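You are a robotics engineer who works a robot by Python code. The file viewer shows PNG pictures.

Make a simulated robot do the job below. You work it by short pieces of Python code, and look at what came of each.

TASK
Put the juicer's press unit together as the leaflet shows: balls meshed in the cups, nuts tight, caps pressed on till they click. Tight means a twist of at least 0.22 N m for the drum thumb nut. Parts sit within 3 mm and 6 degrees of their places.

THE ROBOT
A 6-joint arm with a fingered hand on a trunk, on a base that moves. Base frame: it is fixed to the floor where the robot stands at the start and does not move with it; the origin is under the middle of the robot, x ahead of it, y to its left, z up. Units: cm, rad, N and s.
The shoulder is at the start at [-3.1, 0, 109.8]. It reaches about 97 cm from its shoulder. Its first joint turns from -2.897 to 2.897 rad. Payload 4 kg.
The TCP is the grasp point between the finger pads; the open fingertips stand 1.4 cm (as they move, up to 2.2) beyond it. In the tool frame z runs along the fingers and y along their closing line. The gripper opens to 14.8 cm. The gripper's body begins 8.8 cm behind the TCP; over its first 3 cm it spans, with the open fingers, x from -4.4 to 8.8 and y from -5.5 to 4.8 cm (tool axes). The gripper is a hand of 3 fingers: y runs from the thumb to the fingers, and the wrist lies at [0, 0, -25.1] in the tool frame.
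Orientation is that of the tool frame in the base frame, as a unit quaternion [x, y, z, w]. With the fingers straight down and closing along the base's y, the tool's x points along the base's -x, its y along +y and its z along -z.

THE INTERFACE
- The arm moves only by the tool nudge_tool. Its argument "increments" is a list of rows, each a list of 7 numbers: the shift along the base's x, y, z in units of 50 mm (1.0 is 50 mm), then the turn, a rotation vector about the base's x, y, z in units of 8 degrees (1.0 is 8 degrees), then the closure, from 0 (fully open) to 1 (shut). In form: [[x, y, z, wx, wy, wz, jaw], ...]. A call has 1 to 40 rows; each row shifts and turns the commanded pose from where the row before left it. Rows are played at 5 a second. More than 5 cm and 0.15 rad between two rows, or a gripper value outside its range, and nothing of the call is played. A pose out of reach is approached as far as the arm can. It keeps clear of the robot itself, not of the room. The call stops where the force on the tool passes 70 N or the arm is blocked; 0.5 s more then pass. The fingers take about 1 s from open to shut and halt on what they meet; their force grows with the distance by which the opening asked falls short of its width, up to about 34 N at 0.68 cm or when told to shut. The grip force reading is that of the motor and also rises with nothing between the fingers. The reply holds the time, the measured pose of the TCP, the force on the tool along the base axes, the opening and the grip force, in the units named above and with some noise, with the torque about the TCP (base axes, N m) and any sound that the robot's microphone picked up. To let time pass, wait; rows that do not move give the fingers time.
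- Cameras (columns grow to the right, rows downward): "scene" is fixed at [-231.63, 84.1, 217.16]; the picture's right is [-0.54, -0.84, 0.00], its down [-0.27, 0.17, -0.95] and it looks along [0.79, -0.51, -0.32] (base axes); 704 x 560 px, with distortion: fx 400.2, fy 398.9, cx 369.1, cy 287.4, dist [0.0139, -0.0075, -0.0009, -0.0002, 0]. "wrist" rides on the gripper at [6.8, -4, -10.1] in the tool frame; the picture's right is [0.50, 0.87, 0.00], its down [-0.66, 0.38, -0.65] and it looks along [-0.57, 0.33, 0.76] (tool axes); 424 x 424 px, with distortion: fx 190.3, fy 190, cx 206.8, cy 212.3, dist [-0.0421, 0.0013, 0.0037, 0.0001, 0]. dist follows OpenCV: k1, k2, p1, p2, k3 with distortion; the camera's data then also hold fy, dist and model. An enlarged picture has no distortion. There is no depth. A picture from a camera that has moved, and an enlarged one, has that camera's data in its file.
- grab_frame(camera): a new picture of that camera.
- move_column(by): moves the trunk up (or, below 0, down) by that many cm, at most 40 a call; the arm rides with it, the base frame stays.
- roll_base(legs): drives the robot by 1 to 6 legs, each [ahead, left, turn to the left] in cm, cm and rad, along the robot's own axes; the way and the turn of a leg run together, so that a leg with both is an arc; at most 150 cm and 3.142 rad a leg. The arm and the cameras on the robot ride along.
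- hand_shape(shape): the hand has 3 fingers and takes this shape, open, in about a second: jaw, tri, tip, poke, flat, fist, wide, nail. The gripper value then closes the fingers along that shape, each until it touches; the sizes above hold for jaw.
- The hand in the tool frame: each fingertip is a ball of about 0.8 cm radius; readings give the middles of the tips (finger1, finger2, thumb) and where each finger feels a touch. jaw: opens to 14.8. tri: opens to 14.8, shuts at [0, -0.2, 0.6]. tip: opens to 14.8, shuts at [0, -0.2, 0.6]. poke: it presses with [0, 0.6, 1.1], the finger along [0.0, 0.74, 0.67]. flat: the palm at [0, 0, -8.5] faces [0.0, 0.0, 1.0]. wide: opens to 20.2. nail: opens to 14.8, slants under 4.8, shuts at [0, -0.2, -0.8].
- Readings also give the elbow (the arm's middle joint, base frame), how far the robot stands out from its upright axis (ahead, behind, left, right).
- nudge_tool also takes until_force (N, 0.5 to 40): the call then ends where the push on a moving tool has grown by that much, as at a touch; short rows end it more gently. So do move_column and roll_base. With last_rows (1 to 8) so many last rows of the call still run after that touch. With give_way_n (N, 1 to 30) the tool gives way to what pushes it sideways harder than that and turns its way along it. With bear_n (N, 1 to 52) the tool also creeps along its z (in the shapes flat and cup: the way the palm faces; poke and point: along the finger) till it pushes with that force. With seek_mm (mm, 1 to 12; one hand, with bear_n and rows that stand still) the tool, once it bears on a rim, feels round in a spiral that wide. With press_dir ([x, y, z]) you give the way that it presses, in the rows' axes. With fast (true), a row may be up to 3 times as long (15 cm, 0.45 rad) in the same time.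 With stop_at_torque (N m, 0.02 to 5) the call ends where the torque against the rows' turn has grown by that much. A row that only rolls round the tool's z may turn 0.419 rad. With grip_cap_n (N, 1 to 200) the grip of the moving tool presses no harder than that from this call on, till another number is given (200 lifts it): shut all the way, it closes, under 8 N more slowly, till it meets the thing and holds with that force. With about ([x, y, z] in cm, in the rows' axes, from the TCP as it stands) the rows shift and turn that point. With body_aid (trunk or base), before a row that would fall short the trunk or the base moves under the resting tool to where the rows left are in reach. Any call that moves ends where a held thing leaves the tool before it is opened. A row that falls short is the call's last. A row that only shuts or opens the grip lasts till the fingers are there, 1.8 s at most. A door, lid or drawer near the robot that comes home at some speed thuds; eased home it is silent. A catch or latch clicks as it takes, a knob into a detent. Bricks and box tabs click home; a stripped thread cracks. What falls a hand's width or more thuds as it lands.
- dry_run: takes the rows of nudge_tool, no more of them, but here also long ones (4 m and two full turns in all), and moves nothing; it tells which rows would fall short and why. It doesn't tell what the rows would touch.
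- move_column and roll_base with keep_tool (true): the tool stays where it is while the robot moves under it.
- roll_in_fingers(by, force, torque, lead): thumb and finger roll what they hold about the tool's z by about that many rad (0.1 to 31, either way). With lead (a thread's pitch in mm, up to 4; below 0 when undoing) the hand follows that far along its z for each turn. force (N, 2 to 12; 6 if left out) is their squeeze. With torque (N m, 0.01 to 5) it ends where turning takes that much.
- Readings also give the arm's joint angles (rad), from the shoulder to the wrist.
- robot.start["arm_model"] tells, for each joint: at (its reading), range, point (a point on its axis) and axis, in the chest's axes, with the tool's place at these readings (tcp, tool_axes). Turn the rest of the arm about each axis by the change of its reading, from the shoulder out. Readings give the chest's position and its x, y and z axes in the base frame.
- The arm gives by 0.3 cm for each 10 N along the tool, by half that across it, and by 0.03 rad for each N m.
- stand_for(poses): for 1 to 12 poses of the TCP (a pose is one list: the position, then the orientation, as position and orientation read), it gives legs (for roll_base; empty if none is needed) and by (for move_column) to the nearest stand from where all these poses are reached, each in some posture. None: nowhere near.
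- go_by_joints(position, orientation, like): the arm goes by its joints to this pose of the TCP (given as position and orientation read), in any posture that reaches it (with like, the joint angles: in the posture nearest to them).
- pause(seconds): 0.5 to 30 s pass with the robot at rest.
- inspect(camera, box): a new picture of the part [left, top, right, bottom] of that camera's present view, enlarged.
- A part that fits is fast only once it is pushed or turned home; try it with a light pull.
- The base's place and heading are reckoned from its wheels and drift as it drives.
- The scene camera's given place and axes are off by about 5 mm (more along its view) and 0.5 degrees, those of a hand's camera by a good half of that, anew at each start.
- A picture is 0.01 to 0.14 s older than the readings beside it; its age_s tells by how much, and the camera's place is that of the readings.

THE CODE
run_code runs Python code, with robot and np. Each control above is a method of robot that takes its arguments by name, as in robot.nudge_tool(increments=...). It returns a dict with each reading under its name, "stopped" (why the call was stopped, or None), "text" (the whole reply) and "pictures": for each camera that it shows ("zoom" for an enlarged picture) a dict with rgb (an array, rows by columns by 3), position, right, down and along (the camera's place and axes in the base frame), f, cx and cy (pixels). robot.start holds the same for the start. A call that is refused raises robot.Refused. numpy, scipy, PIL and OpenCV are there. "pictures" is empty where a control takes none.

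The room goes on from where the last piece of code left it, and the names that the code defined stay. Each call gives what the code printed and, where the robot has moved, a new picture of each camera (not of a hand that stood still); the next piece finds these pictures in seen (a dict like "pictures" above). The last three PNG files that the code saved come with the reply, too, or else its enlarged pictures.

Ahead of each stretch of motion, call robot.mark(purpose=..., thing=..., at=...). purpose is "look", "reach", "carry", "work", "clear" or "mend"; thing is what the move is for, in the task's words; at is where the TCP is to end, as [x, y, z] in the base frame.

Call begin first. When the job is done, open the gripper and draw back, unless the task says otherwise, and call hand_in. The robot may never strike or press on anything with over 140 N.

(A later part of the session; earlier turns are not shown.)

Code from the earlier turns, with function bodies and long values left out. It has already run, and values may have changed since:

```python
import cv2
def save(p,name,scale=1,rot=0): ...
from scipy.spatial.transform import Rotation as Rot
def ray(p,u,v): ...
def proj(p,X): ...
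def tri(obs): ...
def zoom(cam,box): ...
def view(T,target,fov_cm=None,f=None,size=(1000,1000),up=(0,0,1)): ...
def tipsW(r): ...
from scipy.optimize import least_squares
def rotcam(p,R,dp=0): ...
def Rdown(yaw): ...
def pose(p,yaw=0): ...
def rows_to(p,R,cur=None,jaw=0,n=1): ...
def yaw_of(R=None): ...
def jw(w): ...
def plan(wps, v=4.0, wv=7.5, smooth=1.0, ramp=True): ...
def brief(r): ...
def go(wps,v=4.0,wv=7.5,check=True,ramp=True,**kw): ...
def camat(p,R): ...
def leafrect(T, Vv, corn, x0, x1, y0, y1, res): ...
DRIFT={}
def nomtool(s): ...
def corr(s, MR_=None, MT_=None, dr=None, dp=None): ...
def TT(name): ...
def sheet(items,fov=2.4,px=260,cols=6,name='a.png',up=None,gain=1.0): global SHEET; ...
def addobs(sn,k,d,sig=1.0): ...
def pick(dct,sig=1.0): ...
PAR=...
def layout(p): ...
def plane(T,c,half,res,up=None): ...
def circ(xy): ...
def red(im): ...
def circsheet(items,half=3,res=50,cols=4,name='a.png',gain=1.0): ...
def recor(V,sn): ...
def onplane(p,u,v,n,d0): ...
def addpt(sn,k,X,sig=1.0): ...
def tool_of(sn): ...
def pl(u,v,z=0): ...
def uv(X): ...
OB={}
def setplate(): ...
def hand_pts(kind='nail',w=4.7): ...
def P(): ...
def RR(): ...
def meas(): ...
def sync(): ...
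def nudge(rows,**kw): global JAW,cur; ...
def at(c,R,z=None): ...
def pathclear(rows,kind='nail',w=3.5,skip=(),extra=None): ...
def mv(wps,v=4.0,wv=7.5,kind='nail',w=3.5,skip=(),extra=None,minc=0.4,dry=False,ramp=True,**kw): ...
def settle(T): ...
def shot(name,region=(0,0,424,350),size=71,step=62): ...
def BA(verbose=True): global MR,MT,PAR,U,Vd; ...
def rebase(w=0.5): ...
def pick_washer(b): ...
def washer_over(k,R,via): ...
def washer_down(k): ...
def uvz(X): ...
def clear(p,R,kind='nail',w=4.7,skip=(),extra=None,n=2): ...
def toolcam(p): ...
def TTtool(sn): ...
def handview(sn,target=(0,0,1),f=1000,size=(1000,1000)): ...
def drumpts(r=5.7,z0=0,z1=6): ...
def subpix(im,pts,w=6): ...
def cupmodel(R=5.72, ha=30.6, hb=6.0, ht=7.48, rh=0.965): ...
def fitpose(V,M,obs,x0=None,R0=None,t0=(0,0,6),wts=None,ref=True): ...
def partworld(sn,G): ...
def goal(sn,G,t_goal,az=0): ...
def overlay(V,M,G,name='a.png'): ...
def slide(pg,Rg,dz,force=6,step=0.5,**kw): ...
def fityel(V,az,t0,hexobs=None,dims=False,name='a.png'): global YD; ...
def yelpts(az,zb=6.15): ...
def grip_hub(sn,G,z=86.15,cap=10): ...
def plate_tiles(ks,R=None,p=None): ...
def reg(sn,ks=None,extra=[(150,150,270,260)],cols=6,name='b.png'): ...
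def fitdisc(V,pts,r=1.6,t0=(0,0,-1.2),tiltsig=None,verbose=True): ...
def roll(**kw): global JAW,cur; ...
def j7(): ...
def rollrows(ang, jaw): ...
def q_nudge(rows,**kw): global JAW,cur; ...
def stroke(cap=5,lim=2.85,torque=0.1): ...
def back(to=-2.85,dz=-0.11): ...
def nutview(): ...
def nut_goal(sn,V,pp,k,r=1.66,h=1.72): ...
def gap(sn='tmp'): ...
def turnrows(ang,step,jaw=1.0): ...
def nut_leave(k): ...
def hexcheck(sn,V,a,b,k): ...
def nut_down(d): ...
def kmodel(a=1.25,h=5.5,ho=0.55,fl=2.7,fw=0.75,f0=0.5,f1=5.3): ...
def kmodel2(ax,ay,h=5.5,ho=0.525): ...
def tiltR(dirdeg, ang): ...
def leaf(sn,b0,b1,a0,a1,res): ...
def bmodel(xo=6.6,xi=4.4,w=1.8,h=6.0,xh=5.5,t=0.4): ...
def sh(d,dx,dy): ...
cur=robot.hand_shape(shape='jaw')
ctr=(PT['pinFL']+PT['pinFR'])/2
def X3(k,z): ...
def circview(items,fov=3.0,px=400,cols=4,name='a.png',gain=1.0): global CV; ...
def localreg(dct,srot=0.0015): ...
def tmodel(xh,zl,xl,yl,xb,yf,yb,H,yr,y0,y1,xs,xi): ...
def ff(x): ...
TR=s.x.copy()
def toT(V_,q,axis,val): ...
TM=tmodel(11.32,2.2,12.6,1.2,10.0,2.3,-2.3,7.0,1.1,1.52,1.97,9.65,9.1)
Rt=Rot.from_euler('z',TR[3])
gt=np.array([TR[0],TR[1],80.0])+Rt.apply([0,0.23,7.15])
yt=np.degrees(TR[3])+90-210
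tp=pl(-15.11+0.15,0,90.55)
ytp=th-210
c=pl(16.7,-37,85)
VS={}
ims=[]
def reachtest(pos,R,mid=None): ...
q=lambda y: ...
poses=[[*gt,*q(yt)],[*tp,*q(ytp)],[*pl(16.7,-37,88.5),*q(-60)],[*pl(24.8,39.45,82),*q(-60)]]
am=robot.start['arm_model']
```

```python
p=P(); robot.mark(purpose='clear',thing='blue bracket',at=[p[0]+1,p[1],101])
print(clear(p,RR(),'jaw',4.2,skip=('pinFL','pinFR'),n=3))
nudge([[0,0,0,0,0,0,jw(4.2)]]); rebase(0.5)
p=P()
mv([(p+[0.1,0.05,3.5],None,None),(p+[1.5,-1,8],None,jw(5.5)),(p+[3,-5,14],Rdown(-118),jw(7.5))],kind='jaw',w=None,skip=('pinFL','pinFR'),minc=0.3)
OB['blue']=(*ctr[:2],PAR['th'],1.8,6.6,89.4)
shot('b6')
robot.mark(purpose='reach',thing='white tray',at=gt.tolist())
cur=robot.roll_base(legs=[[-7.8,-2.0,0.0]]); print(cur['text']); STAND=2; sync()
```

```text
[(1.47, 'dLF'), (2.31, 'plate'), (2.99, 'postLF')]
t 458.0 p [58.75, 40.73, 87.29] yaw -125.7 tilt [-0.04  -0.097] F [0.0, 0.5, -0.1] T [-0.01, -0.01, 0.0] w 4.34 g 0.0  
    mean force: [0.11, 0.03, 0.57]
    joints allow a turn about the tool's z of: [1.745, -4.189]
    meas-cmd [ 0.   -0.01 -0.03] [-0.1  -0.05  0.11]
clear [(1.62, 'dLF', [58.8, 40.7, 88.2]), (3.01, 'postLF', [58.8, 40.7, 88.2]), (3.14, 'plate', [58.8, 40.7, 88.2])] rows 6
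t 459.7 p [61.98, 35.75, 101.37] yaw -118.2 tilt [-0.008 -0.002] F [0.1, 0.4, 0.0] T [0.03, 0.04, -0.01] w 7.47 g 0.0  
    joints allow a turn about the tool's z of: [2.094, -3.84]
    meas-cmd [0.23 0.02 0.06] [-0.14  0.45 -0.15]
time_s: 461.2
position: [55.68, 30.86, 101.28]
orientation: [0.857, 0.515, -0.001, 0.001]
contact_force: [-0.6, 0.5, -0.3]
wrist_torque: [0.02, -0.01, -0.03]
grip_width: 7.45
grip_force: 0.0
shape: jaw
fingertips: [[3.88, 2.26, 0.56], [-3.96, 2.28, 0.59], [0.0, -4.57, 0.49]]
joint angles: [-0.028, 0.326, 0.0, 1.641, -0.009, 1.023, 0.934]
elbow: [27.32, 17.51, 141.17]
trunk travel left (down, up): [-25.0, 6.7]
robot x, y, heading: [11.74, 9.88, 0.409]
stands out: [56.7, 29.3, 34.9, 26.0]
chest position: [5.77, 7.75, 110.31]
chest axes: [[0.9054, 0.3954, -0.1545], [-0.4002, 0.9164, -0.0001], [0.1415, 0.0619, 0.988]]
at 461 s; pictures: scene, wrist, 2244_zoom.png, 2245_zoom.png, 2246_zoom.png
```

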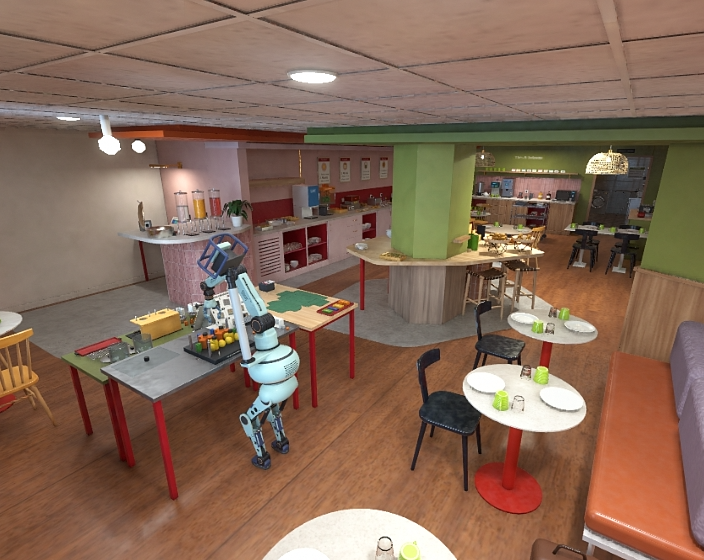

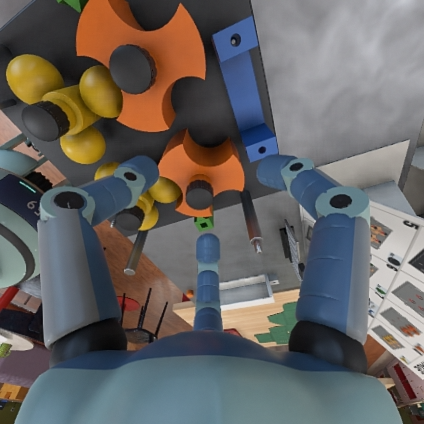

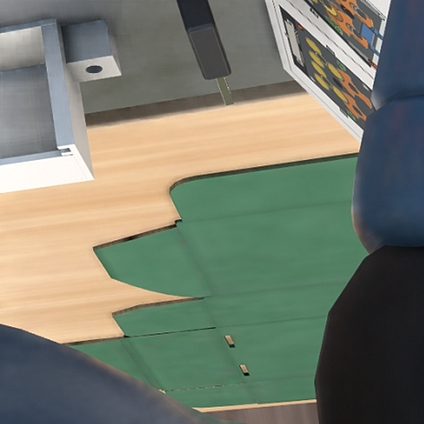

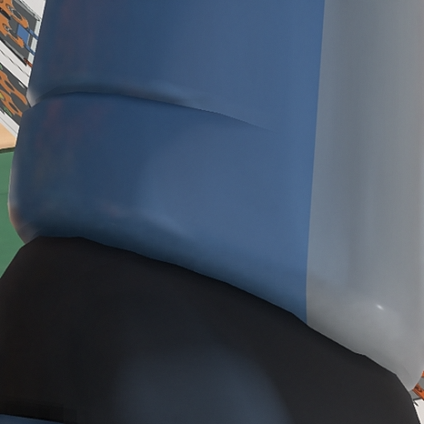

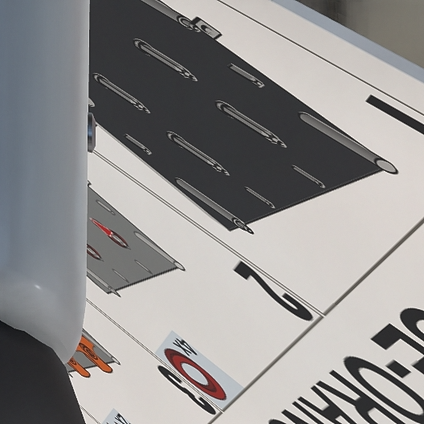

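```python
print(DRIFT)
shot('t0')
circview([('t0',X3('pinFL',89.4),0.45),('t0',X3('pinFR',89.4),0.45),('t0',X3('postRF',96.38),0.2),('t0',X3('postRN',94.55),0.85),('t0',X3('shRF',93.45),1.66),('t0',X3('shLN',93.45),1.66),('t0',X3('shLF',93.45),1.66),('t0',X3('sqR',89.0),0.74)],gain=1.2)
```

```text
{0: array([-0.13372412, -0.10593315, -0.00625297]), 1: array([0., 0., 0.])}
at 461 s; pictures: a.png
```

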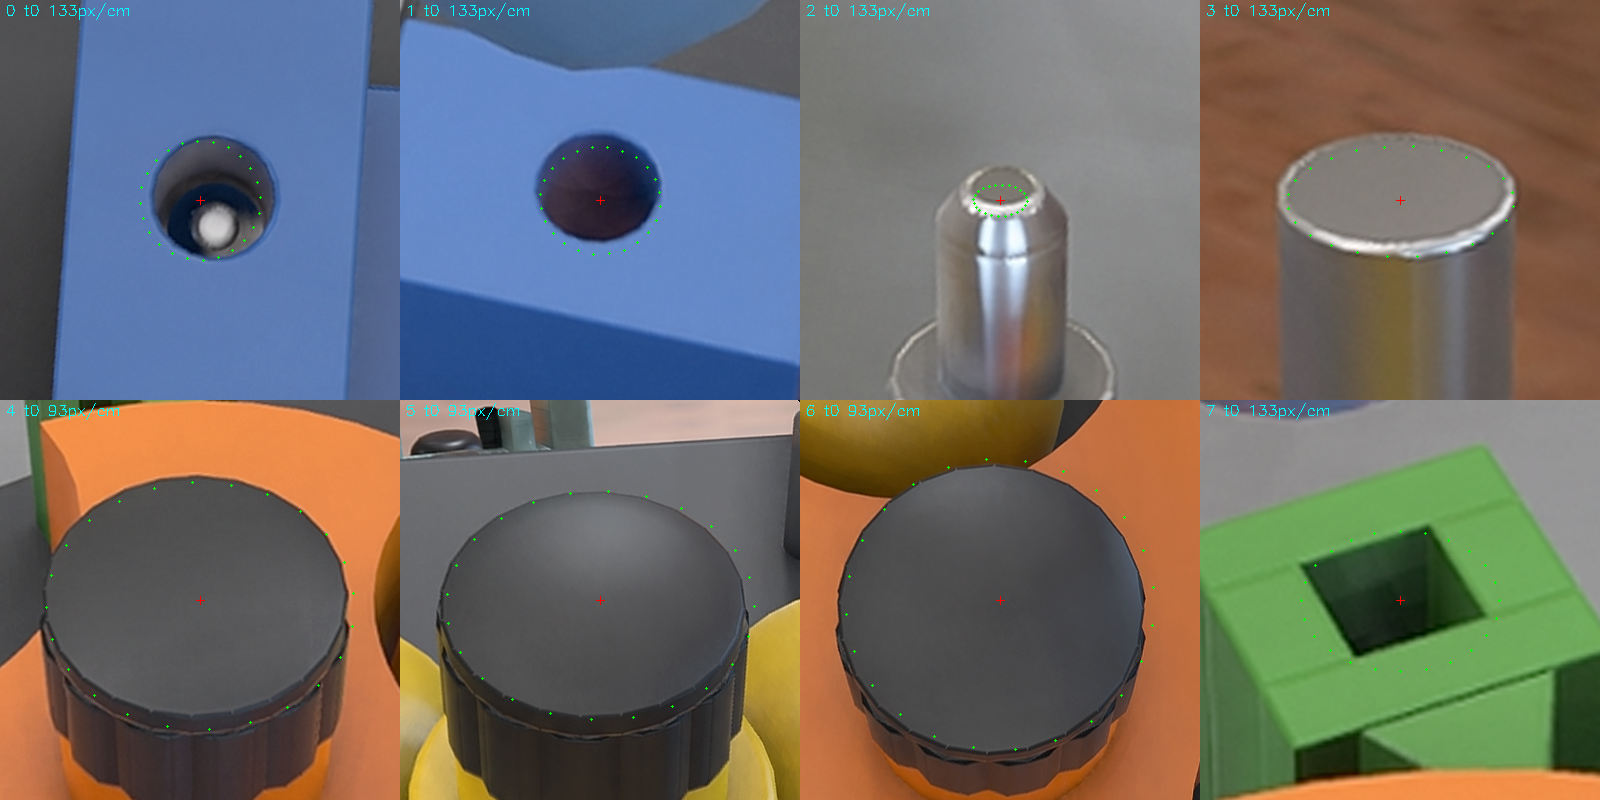

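```python
OB['tray']=(TR[0],TR[1],TR[3],10,2.3,87.0); OB['traylug']=(TR[0],TR[1],TR[3],12.6,1.2,82.2)
wps=[([60,8,100],Rdown(-106),None),([gt[0]-0.7,gt[1]+3,94],Rdown(yt),None),(gt+[0,0,3.0],Rdown(yt),None)]
mv(wps,kind='jaw',w=None)
shot('t1')
V=view(TT('t1'),[TR[0],TR[1],84],fov_cm=34,size=(1600,900)); overlay(V,TM,(Rt,TR[:3]))
```

```text
clear [(1.66, 'tray', [66.6, -18.3, 90.2]), (2.52, 'postRF', [58.6, 15.5, 100.4]), (5.88, 'nRF', [57.5, 21.3, 100.7])] rows 15
t 464.6 p [66.77, -18.23, 90.26] yaw -96.8 tilt [0. 0.] F [0.0, 0.9, -0.2] T [0.02, 0.01, 0.0] w 7.45 g 0.1  
    joints allow a turn about the tool's z of: [3.316, -2.618]
    meas-cmd [0.14 0.05 0.11] [-0.   -0.    0.15]
at 465 s; pictures: scene, wrist, a.png
```

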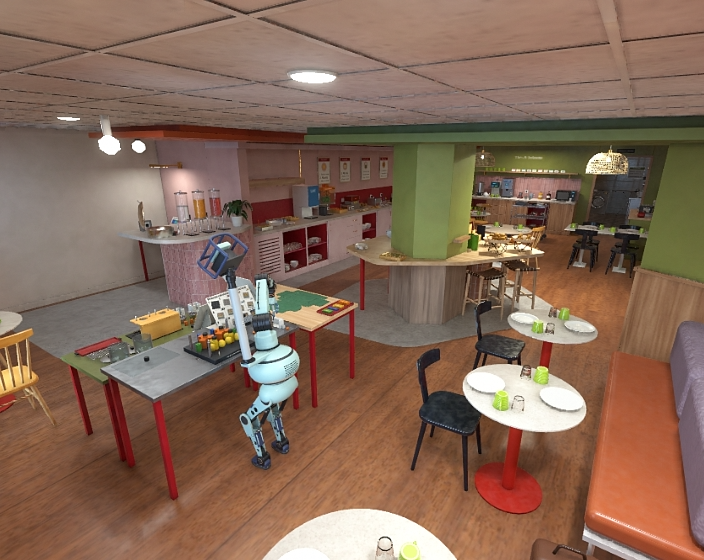

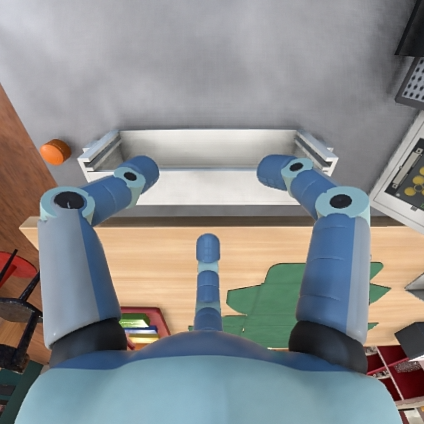

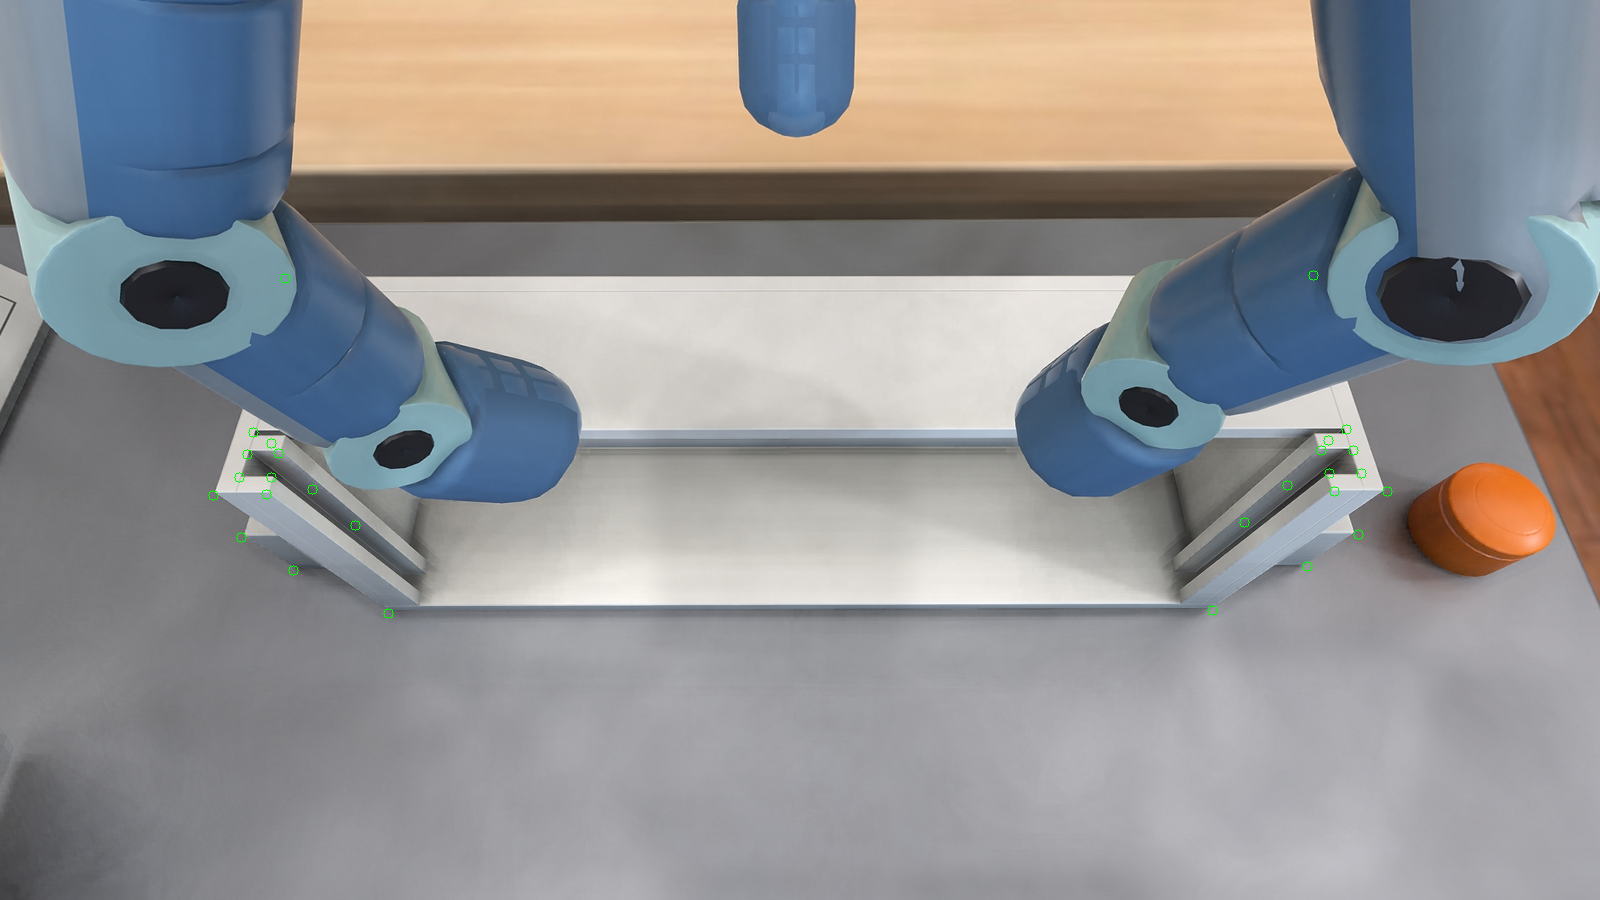

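```python
o={'tF+':(216,492),'tF-':(1383,489),'bF+':(391,612),'bF-':(1210,609),'r+':(256,431),'r-':(1343,429),'lF+':(243,535),'lF-':(1354,532),'iF+':(269,491),'iF-':(1330,489)}
def ff(x):
    R=Rot.from_euler('z',x[3]); return np.concatenate([proj(V,R.apply(TM[k])+x[:3])-q for k,q in o.items()])
s=least_squares(ff,TR[:4]); print(s.x.round(3),s.fun.round(1))
Rt=Rot.from_euler('z',s.x[3]); tt=s.x[:3]
def toT(V_,q,axis,val):
    o_=Rt.inv().apply(V_['position']-tt); d=Rt.inv().apply(ray(V_,*q)); return o_+d*(val-o_[axis])/d[axis]
print(toT(V,(800,430),2,7.0),toT(V,(800,430),1,1.1),toT(V,(800,447),1,1.1),toT(V,(800,276),2,7.0))
p0,M0=tool_of('t1'); print('tool in tray frame',Rt.inv().apply(p0-tt),p0,P(),meas()[0],cur['fingertips'])
```

```text
[ 66.752 -18.546  79.836   0.401] [ 0.1  0.3 -0.2  0.4 -1.6 -1.5  0.  -0.7  0.5 -0.4 -0.8 -1.1  0.8  0.4
  1.   0.5 -0.3  1.2  0.4  0.5]
[-3.95078124e-03  1.11510991e+00  7.00000000e+00] [-3.99226175e-03  1.10000000e+00  6.97204556e+00] [-3.99226175e-03  1.10000000e+00  6.31129307e+00] [-0.01335553 -2.31071268  7.        ]
tool in tray frame [ 0.0437585   0.17183041 10.30608657] [ 66.72520245 -18.37039363  90.14196053] [ 66.63023695 -18.27662185  90.15      ] [ 66.77 -18.23  90.26] [[3.88, 2.26, 0.56], [-3.96, 2.28, 0.59], [0.0, -4.57, 0.49]]
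at 465 s; pictures: none, as the robot has not moved
```

```python
d=Rt.apply([-0.04,0.03,-3.2])
mv([(P()+d,Rot.from_euler('z',s.x[3]-TR[3]-np.radians(0.15))*RR(),jw(6.8))],v=1.5,kind='jaw',w=None,skip=('tray',),until_force=5)
shot('t2')
V=handview('t2',(0,0,2),f=620,size=(1600,900)); save(V['rgb'],'a.png'); print(cur['fingertips'])
```

```text
clear [(3.41, 'traylug', [66.6, -18.3, 86.9]), (11.8, 'cap2', [66.6, -18.3, 86.9]), (11.86, 'sieve', [66.6, -18.3, 86.9])] rows 4
t 466.3 p [66.64, -18.3, 86.96] yaw -97.5 tilt [-0.001  0.002] F [0.0, 0.3, -0.4] T [0.01, 0.0, -0.02] w 6.83 g 0.1  
    joints allow a turn about the tool's z of: [3.316, -2.618]
    meas-cmd [ 0.06 -0.04  0.01] [ 0.09  0.08 -0.3 ]
[[3.75, 2.12, 0.62], [-3.58, 2.03, 0.63], [-0.05, -4.17, 0.52]]
at 466 s; pictures: scene, wrist, a.png
```

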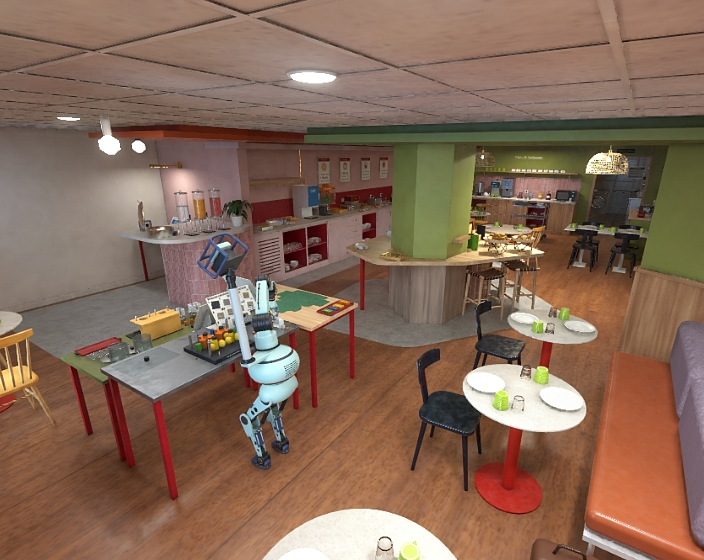

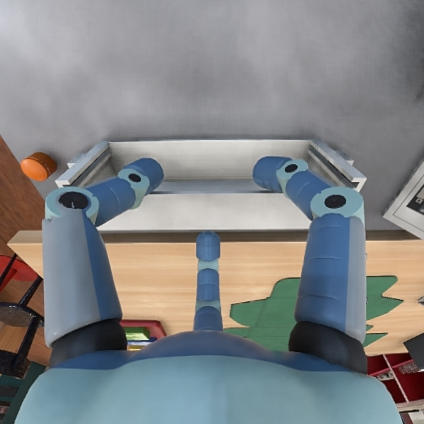

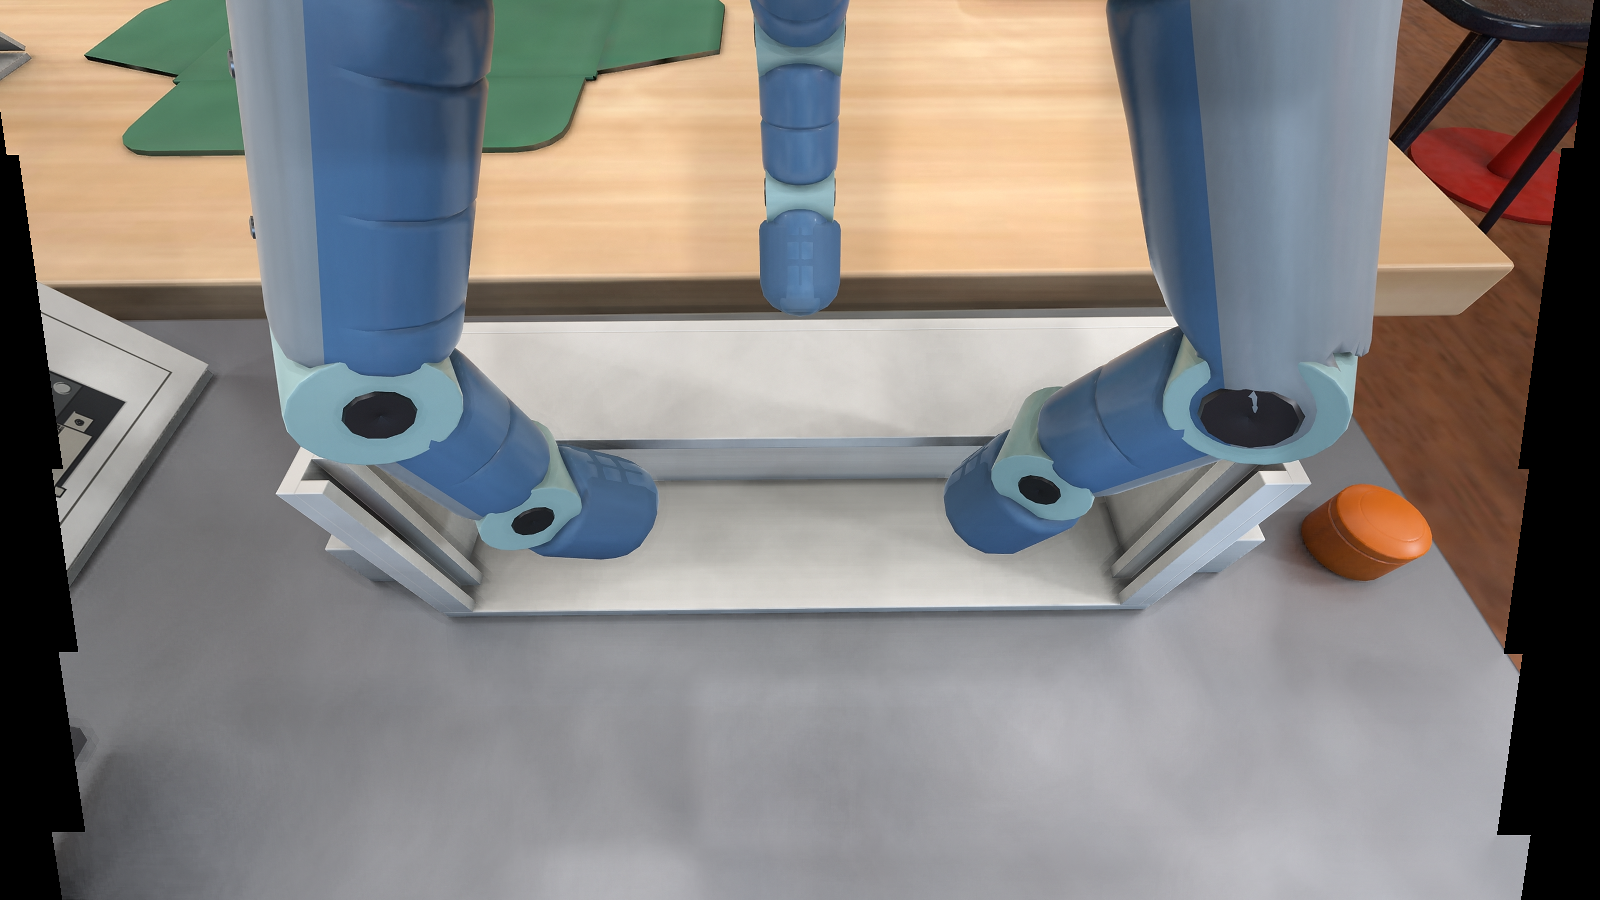

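```python
o={'tF+':(276,494),'tF-':(1311,484),'bF+':(450,617),'bF-':(1145,608),'lF+':(326,548),'lF-':(1265,540),'iF+':(322,493),'iF-':(1264,485)}
p,M=tool_of('t2'); RT0=Rot.from_matrix(M).inv()*Rt
def ff(x):
    R=RT0*Rot.from_rotvec(x[3:]); e=np.concatenate([proj(V,R.apply(TM[k])+x[:3])-q for k,q in o.items()])
    return np.r_[e,x[3:5]/0.002]
s=least_squares(ff,[0,0,7,0,0,0]); G=(RT0*Rot.from_rotvec(s.x[3:]),s.x[:3]); print(s.x.round(3),s.fun.round(1))
for f in cur['fingertips']+[[0,0,0]]: print(G[0].inv().apply(np.array(f)-G[1]).round(2))
print(proj(V,G[0].apply([0,1.1,7])+G[1]),proj(V,G[0].apply([0,1.1,6.65])+G[1]),proj(V,G[0].apply([0,-2.3,7])+G[1]))
```

```text
[-9.80e-02  1.74e-01  7.18e+00 -1.00e-03  2.00e-03 -2.00e-03] [ 0.7 -0.3 -0.6  0.1 -1.8 -1.  -0.2  1.  -1.7  0.9  1.  -0.3  1.5  0.3
  0.2 -0.5 -0.7  0.9]
[3.61 2.33 6.57]
[-0.18 -3.95  6.55]
[-3.74  2.23  6.65]
[-0.12  0.16  7.18]
[794.79275094 438.12070295] [794.94560533 447.74776419] [794.08741871 319.67991331]
at 466 s; pictures: none, as the robot has not moved
```

```python
nudge([[0,0,0,0,0,0,jw(4.3)]]*2,grip_cap_n=14)
print(cur['fingertips'],cur['touch'])
for f in cur['fingertips']+cur['touch']: print(G[0].inv().apply(np.array(f)-G[1]).round(2))
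shot('t3',(20,100,400,270))
V=handview('t3',(0,0,2),f=620,size=(1600,900)); save(V['rgb'],'a.png')
```

```text
t 467.8 p [66.65, -18.31, 86.94] yaw -97.5 tilt [0. 0.] F [-0.1, 0.0, -0.6] T [-0.06, 0.02, 0.01] w 3.26 g 2.5  
    mean force: [-0.11, -0.07, 0.08]
    touch: [[2.91, 2.38, -1.98], [-1.44, 0.76, -0.01], [-0.61, -3.1, -1.87]]
    joints allow a turn about the tool's z of: [3.316, -2.618]
    meas-cmd [ 0.07 -0.05 -0.01] [-0.  -0.  -0.3]
[[1.71, 0.82, 0.31], [-1.82, 1.1, 0.48], [-0.01, -2.19, 0.46]] [[2.91, 2.38, -1.98], [-1.44, 0.76, -0.01], [-0.61, -3.1, -1.87]]
[1.46 1.23 6.87]
[-0.09 -1.96  6.7 ]
[-2.01  1.27  6.72]
[3.41 1.47 9.17]
[-0.19 -1.46  7.19]
[-3.1   1.21  9.04]
at 468 s; pictures: scene, wrist, a.png
```

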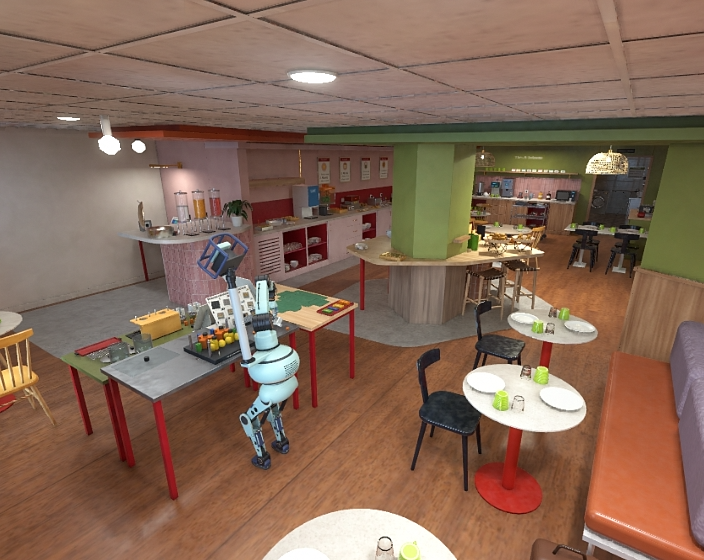

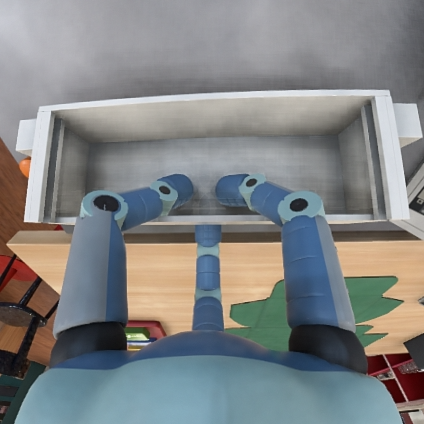

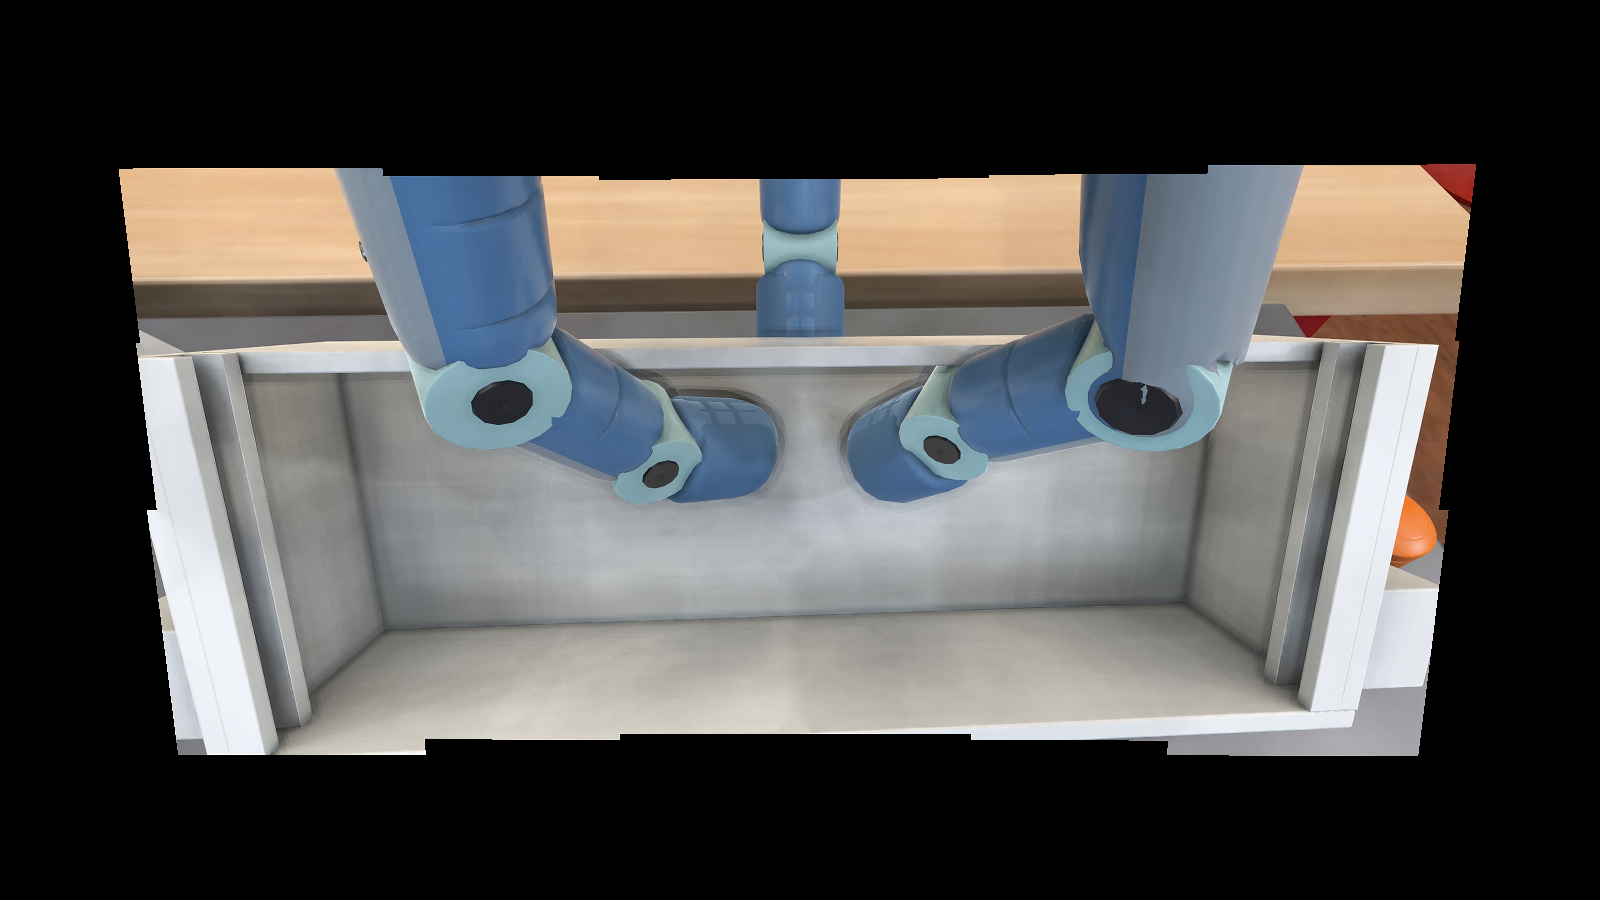

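```python
shot('t3',(0,0,424,350))
V=handview('t3',(0,0,2),f=520,size=(1600,900)); save(V['rgb'],'a.png')
z=zoom('scene',[235,290,315,350]); save(z['rgb'],'b.png'); print(cur['text'])
```

```text
time_s: 467.8
position: [66.65, -18.31, 86.94]
orientation: [0.752, 0.66, 0.0, 0.0]
contact_force: [-0.1, 0.0, -0.6]
mean force: [-0.11, -0.07, 0.08]
wrist_torque: [-0.06, 0.02, 0.01]
grip_width: 3.26
grip_force: 2.5
shape: jaw
fingertips: [[1.71, 0.82, 0.31], [-1.82, 1.1, 0.48], [-0.01, -2.19, 0.46]]
touch: [[2.91, 2.38, -1.98], [-1.44, 0.76, -0.01], [-0.61, -3.1, -1.87]]
joint angles: [0.859, 0.871, 0.0, 1.178, 0.138, 0.995, -0.387]
elbow: [39.37, -3.29, 127.52]
joints allow a turn about the tool's z of: [3.316, -2.618]
trunk travel left (down, up): [-25.0, 6.7]
robot x, y, heading: [11.72, 9.86, 0.409]
stands out: [45.2, 29.3, 34.9, 54.5]
chest position: [5.73, 7.7, 110.31]
chest axes: [[0.9055, 0.3954, -0.1542], [-0.4002, 0.9164, 0.0001], [0.1414, 0.0617, 0.988]]
at 468 s; pictures: a.png, b.png
```

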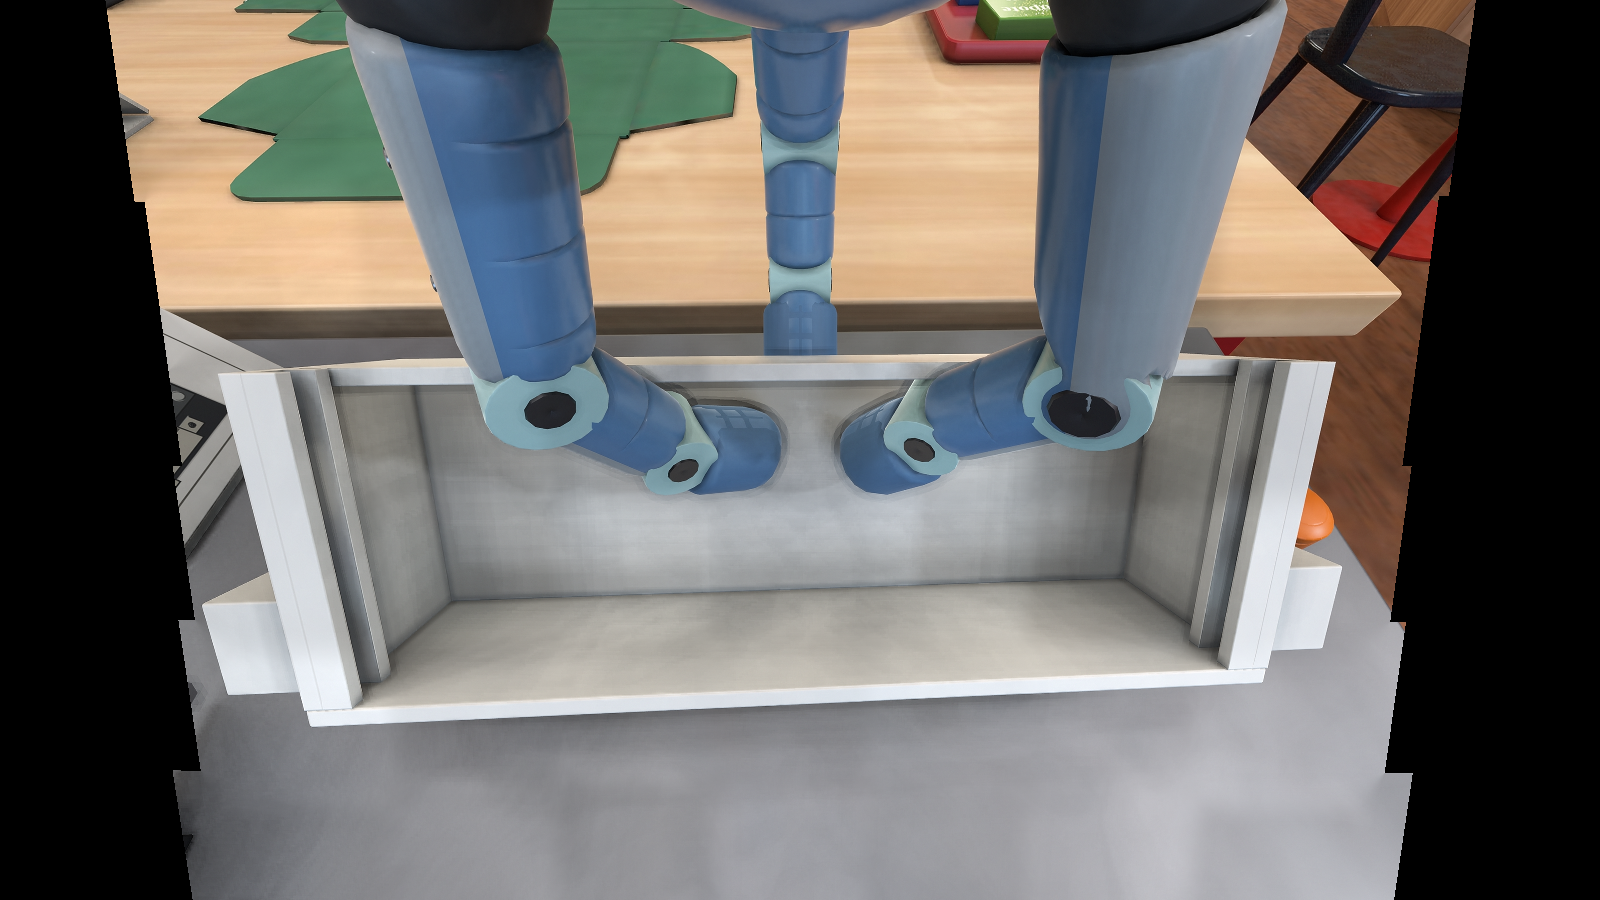

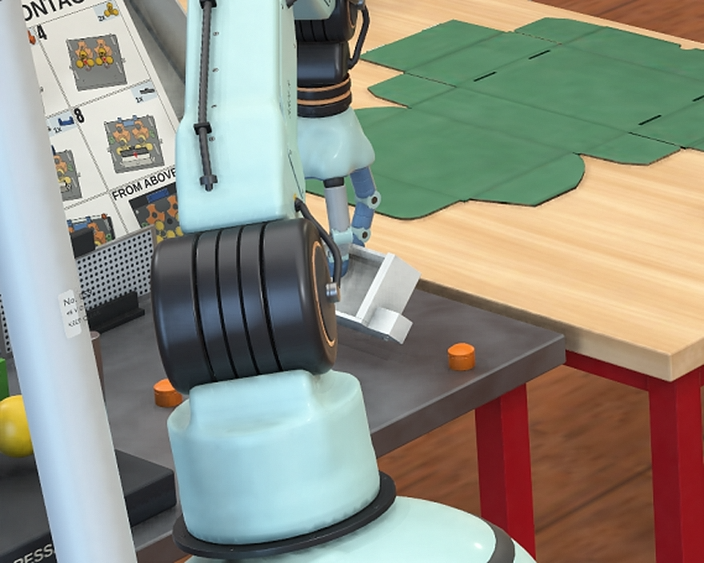

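```python
o={'tF+':(219,374),'tF-':(1335,362),'bF+':(311,726),'bF-':(1263,682),'lF+':(203,605),'lF-':(1341,567),'lb+':(228,694),'lb-':(1322,648),'iF+':(289,372),'iF-':(1276,362),'tB+':(400,359),'tB-':(1178,353)}
G0=G
G=fitpose(V,TM,o,R0=G0[0]*Rot.from_euler('x',35,degrees=True),t0=(2,-1,5),ref=False)
print('rel',np.degrees((G0[0].inv()*G[0]).as_rotvec()).round(1))
for f in cur['fingertips']+cur['touch']+[[0,0,0]]: print(G[0].inv().apply(np.array(f)-G[1]).round(2))
p,M=tool_of('t3')
for n,x in (('bB+',[10,-2.3,0]),('bB-',[-10,-2.3,0]),('bF+',[10,2.3,0]),('bF-',[-10,2.3,0]),('tB',[0,-2.3,7]),('roof',[0,1.1,6.65]),('com',[0,-0.6,3.1])): print(n,Rt.inv().apply(p+M@(G[0].apply(x)+G[1])-tt).round(2))
overlay(V,TM,G)
```

```text
rot deg [ 8.12 -0.38  3.06] [0.55 0.24 0.43] t [ 4.148 -2.512  3.44 ] [0.054 0.065 0.039] res {'tF+': [4.5, -1.0], 'tF-': [-1.7, 0.5], 'bF+': [1.1, 0.6], 'bF-': [-0.4, 0.9], 'lF+': [0.1, -2.1], 'lF-': [1.2, -1.6], 'lb+': [1.6, 0.9], 'lb-': [-0.3, 0.6], 'iF+': [-9.5, 0.4], 'iF-': [12.8, 1.0], 'tB+': [7.1, -0.1], 'tB-': [-20.1, -0.2]}
rel [43.1 -1.3  2.9]
[ 1.61 -0.72  4.87]
[-0.06 -3.08  6.92]
[-1.85 -0.61  4.74]
[3.65 0.92 6.37]
[-0.12 -2.37  6.94]
[-2.86  1.    6.48]
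[ 0.01 -1.2   5.82]
bB+ [9.96 3.74 2.43]
bB- [-10.01   3.02   1.69]
bF+ [9.73 7.1  5.56]
bF- [-10.25   6.38   4.82]
tB [-0.04 -1.39  7.19]
roof [-0.22  1.33  9.24]
com [-0.12  2.51  5.49]
at 468 s; pictures: a.png
```

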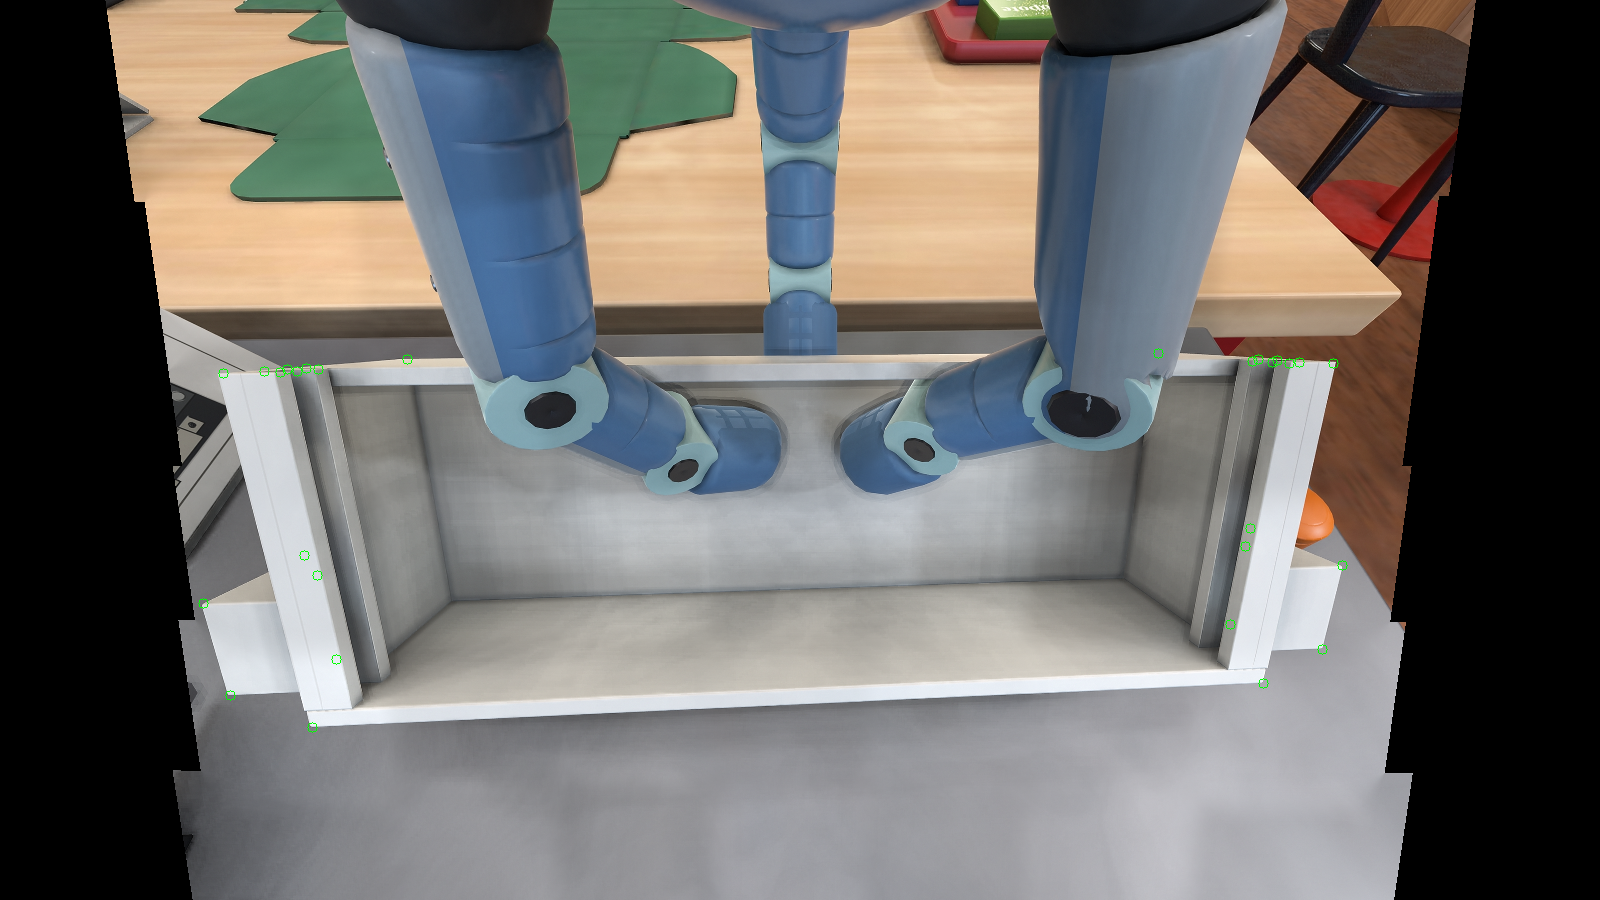

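```python
o2={k:o[k] for k in o if k[:2] not in('iF','tB')}; o2['tB+']=o['tB+']
G=fitpose(V,TM,o2,R0=G[0],t0=G[1],ref=False)
p,M=tool_of('t3'); Rw=Rot.from_matrix(M)*G[0]; tw=p+M@G[1]
edge=tw+Rw.apply([0,-2.3,0]); print('edge',Rt.inv().apply(edge-tt),np.degrees((Rt.inv()*Rw).as_rotvec()))
dR=Rt*Rw.inv(); Pc,Rc=P().copy(),RR()
def recpose(f,h):
    R=Rot.from_rotvec(dR.as_rotvec()*f); e=np.array([edge[0],edge[1],tt[2]+h])
    return Pc+(e+R.apply(p-edge))-p,R*Rc,None
h0=edge[2]-tt[2]
wps=[recpose(0.08,h0*0.6),recpose(0.18,0.65),recpose(0.3,0.5),recpose(0.45,0.4),recpose(0.55,0.35)]
full=wps+[recpose(0.7,0.3),recpose(0.85,0.2),recpose(1,0.1)]
mv(full,v=0.8,wv=3,kind='jaw',w=3,skip=('tray','traylug'),dry=True); print(full[-1][0])
robot.mark(purpose='mend',thing='white tray',at=full[-1][0].tolist())
mv(wps,v=0.8,wv=3,kind='jaw',w=3,skip=('tray','traylug'))
print(cur['fingertips'],cur['touch'])
shot('t4',(0,0,424,350))
V=handview('t4',(0,0,2),f=520,size=(1600,900)); overlay(V,TM,G)
```

```text
rot deg [-0.49  0.12 -0.13] [0.16 0.07 0.13] t [ 4.161 -2.469  3.429] [0.015 0.02  0.011] res {'tF+': [-1.2, 0.7], 'tF-': [-0.2, -0.0], 'bF+': [-0.1, 0.8], 'bF-': [-1.6, 1.0], 'lF+': [-1.6, -1.5], 'lF-': [1.5, -1.9], 'lb+': [1.0, 0.9], 'lb-': [-0.7, 0.3], 'tB+': [3.9, -0.6]}
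edge [0.01467169 3.35472349 2.08974739] [42.45619562 -1.09894647  2.65883358]
clear [(4.46, 'cap1', [65.0, -14.4, 85.8]), (11.38, 'sievef', [65.0, -14.4, 85.8]), (11.73, 'sieve', [65.0, -14.4, 85.8])] rows 16
every row is in reach
[ 64.99672985 -14.38081026  85.77010746]
clear [(9.93, 'cap1', [65.7, -16.2, 86.0]), (12.04, 'sieve', [65.7, -16.2, 86.0]), (12.61, 'sievef', [65.7, -16.2, 86.0])] rows 10
t 470.1 p [65.8, -16.28, 86.07] yaw -96.8 tilt [ 0.142 -0.371] F [0.7, 0.8, 0.4] T [-0.03, 0.0, 0.01] w 3.14 g 0.5  
    touch: [[2.88, 2.46, -1.77], [-1.6, 0.85, 0.2], [-0.71, -3.07, -1.63]]
    joints allow a turn about the tool's z of: [2.618, -3.142]
    meas-cmd [ 0.09 -0.08  0.02] [ 0.03 -0.17 -0.18]
[[1.85, 1.04, 0.56], [-2.02, 1.19, 0.59], [-0.02, -2.28, 0.46]] [[2.88, 2.46, -1.77], [-1.6, 0.85, 0.2], [-0.71, -3.07, -1.63]]
at 470 s; pictures: scene, wrist, a.png
```

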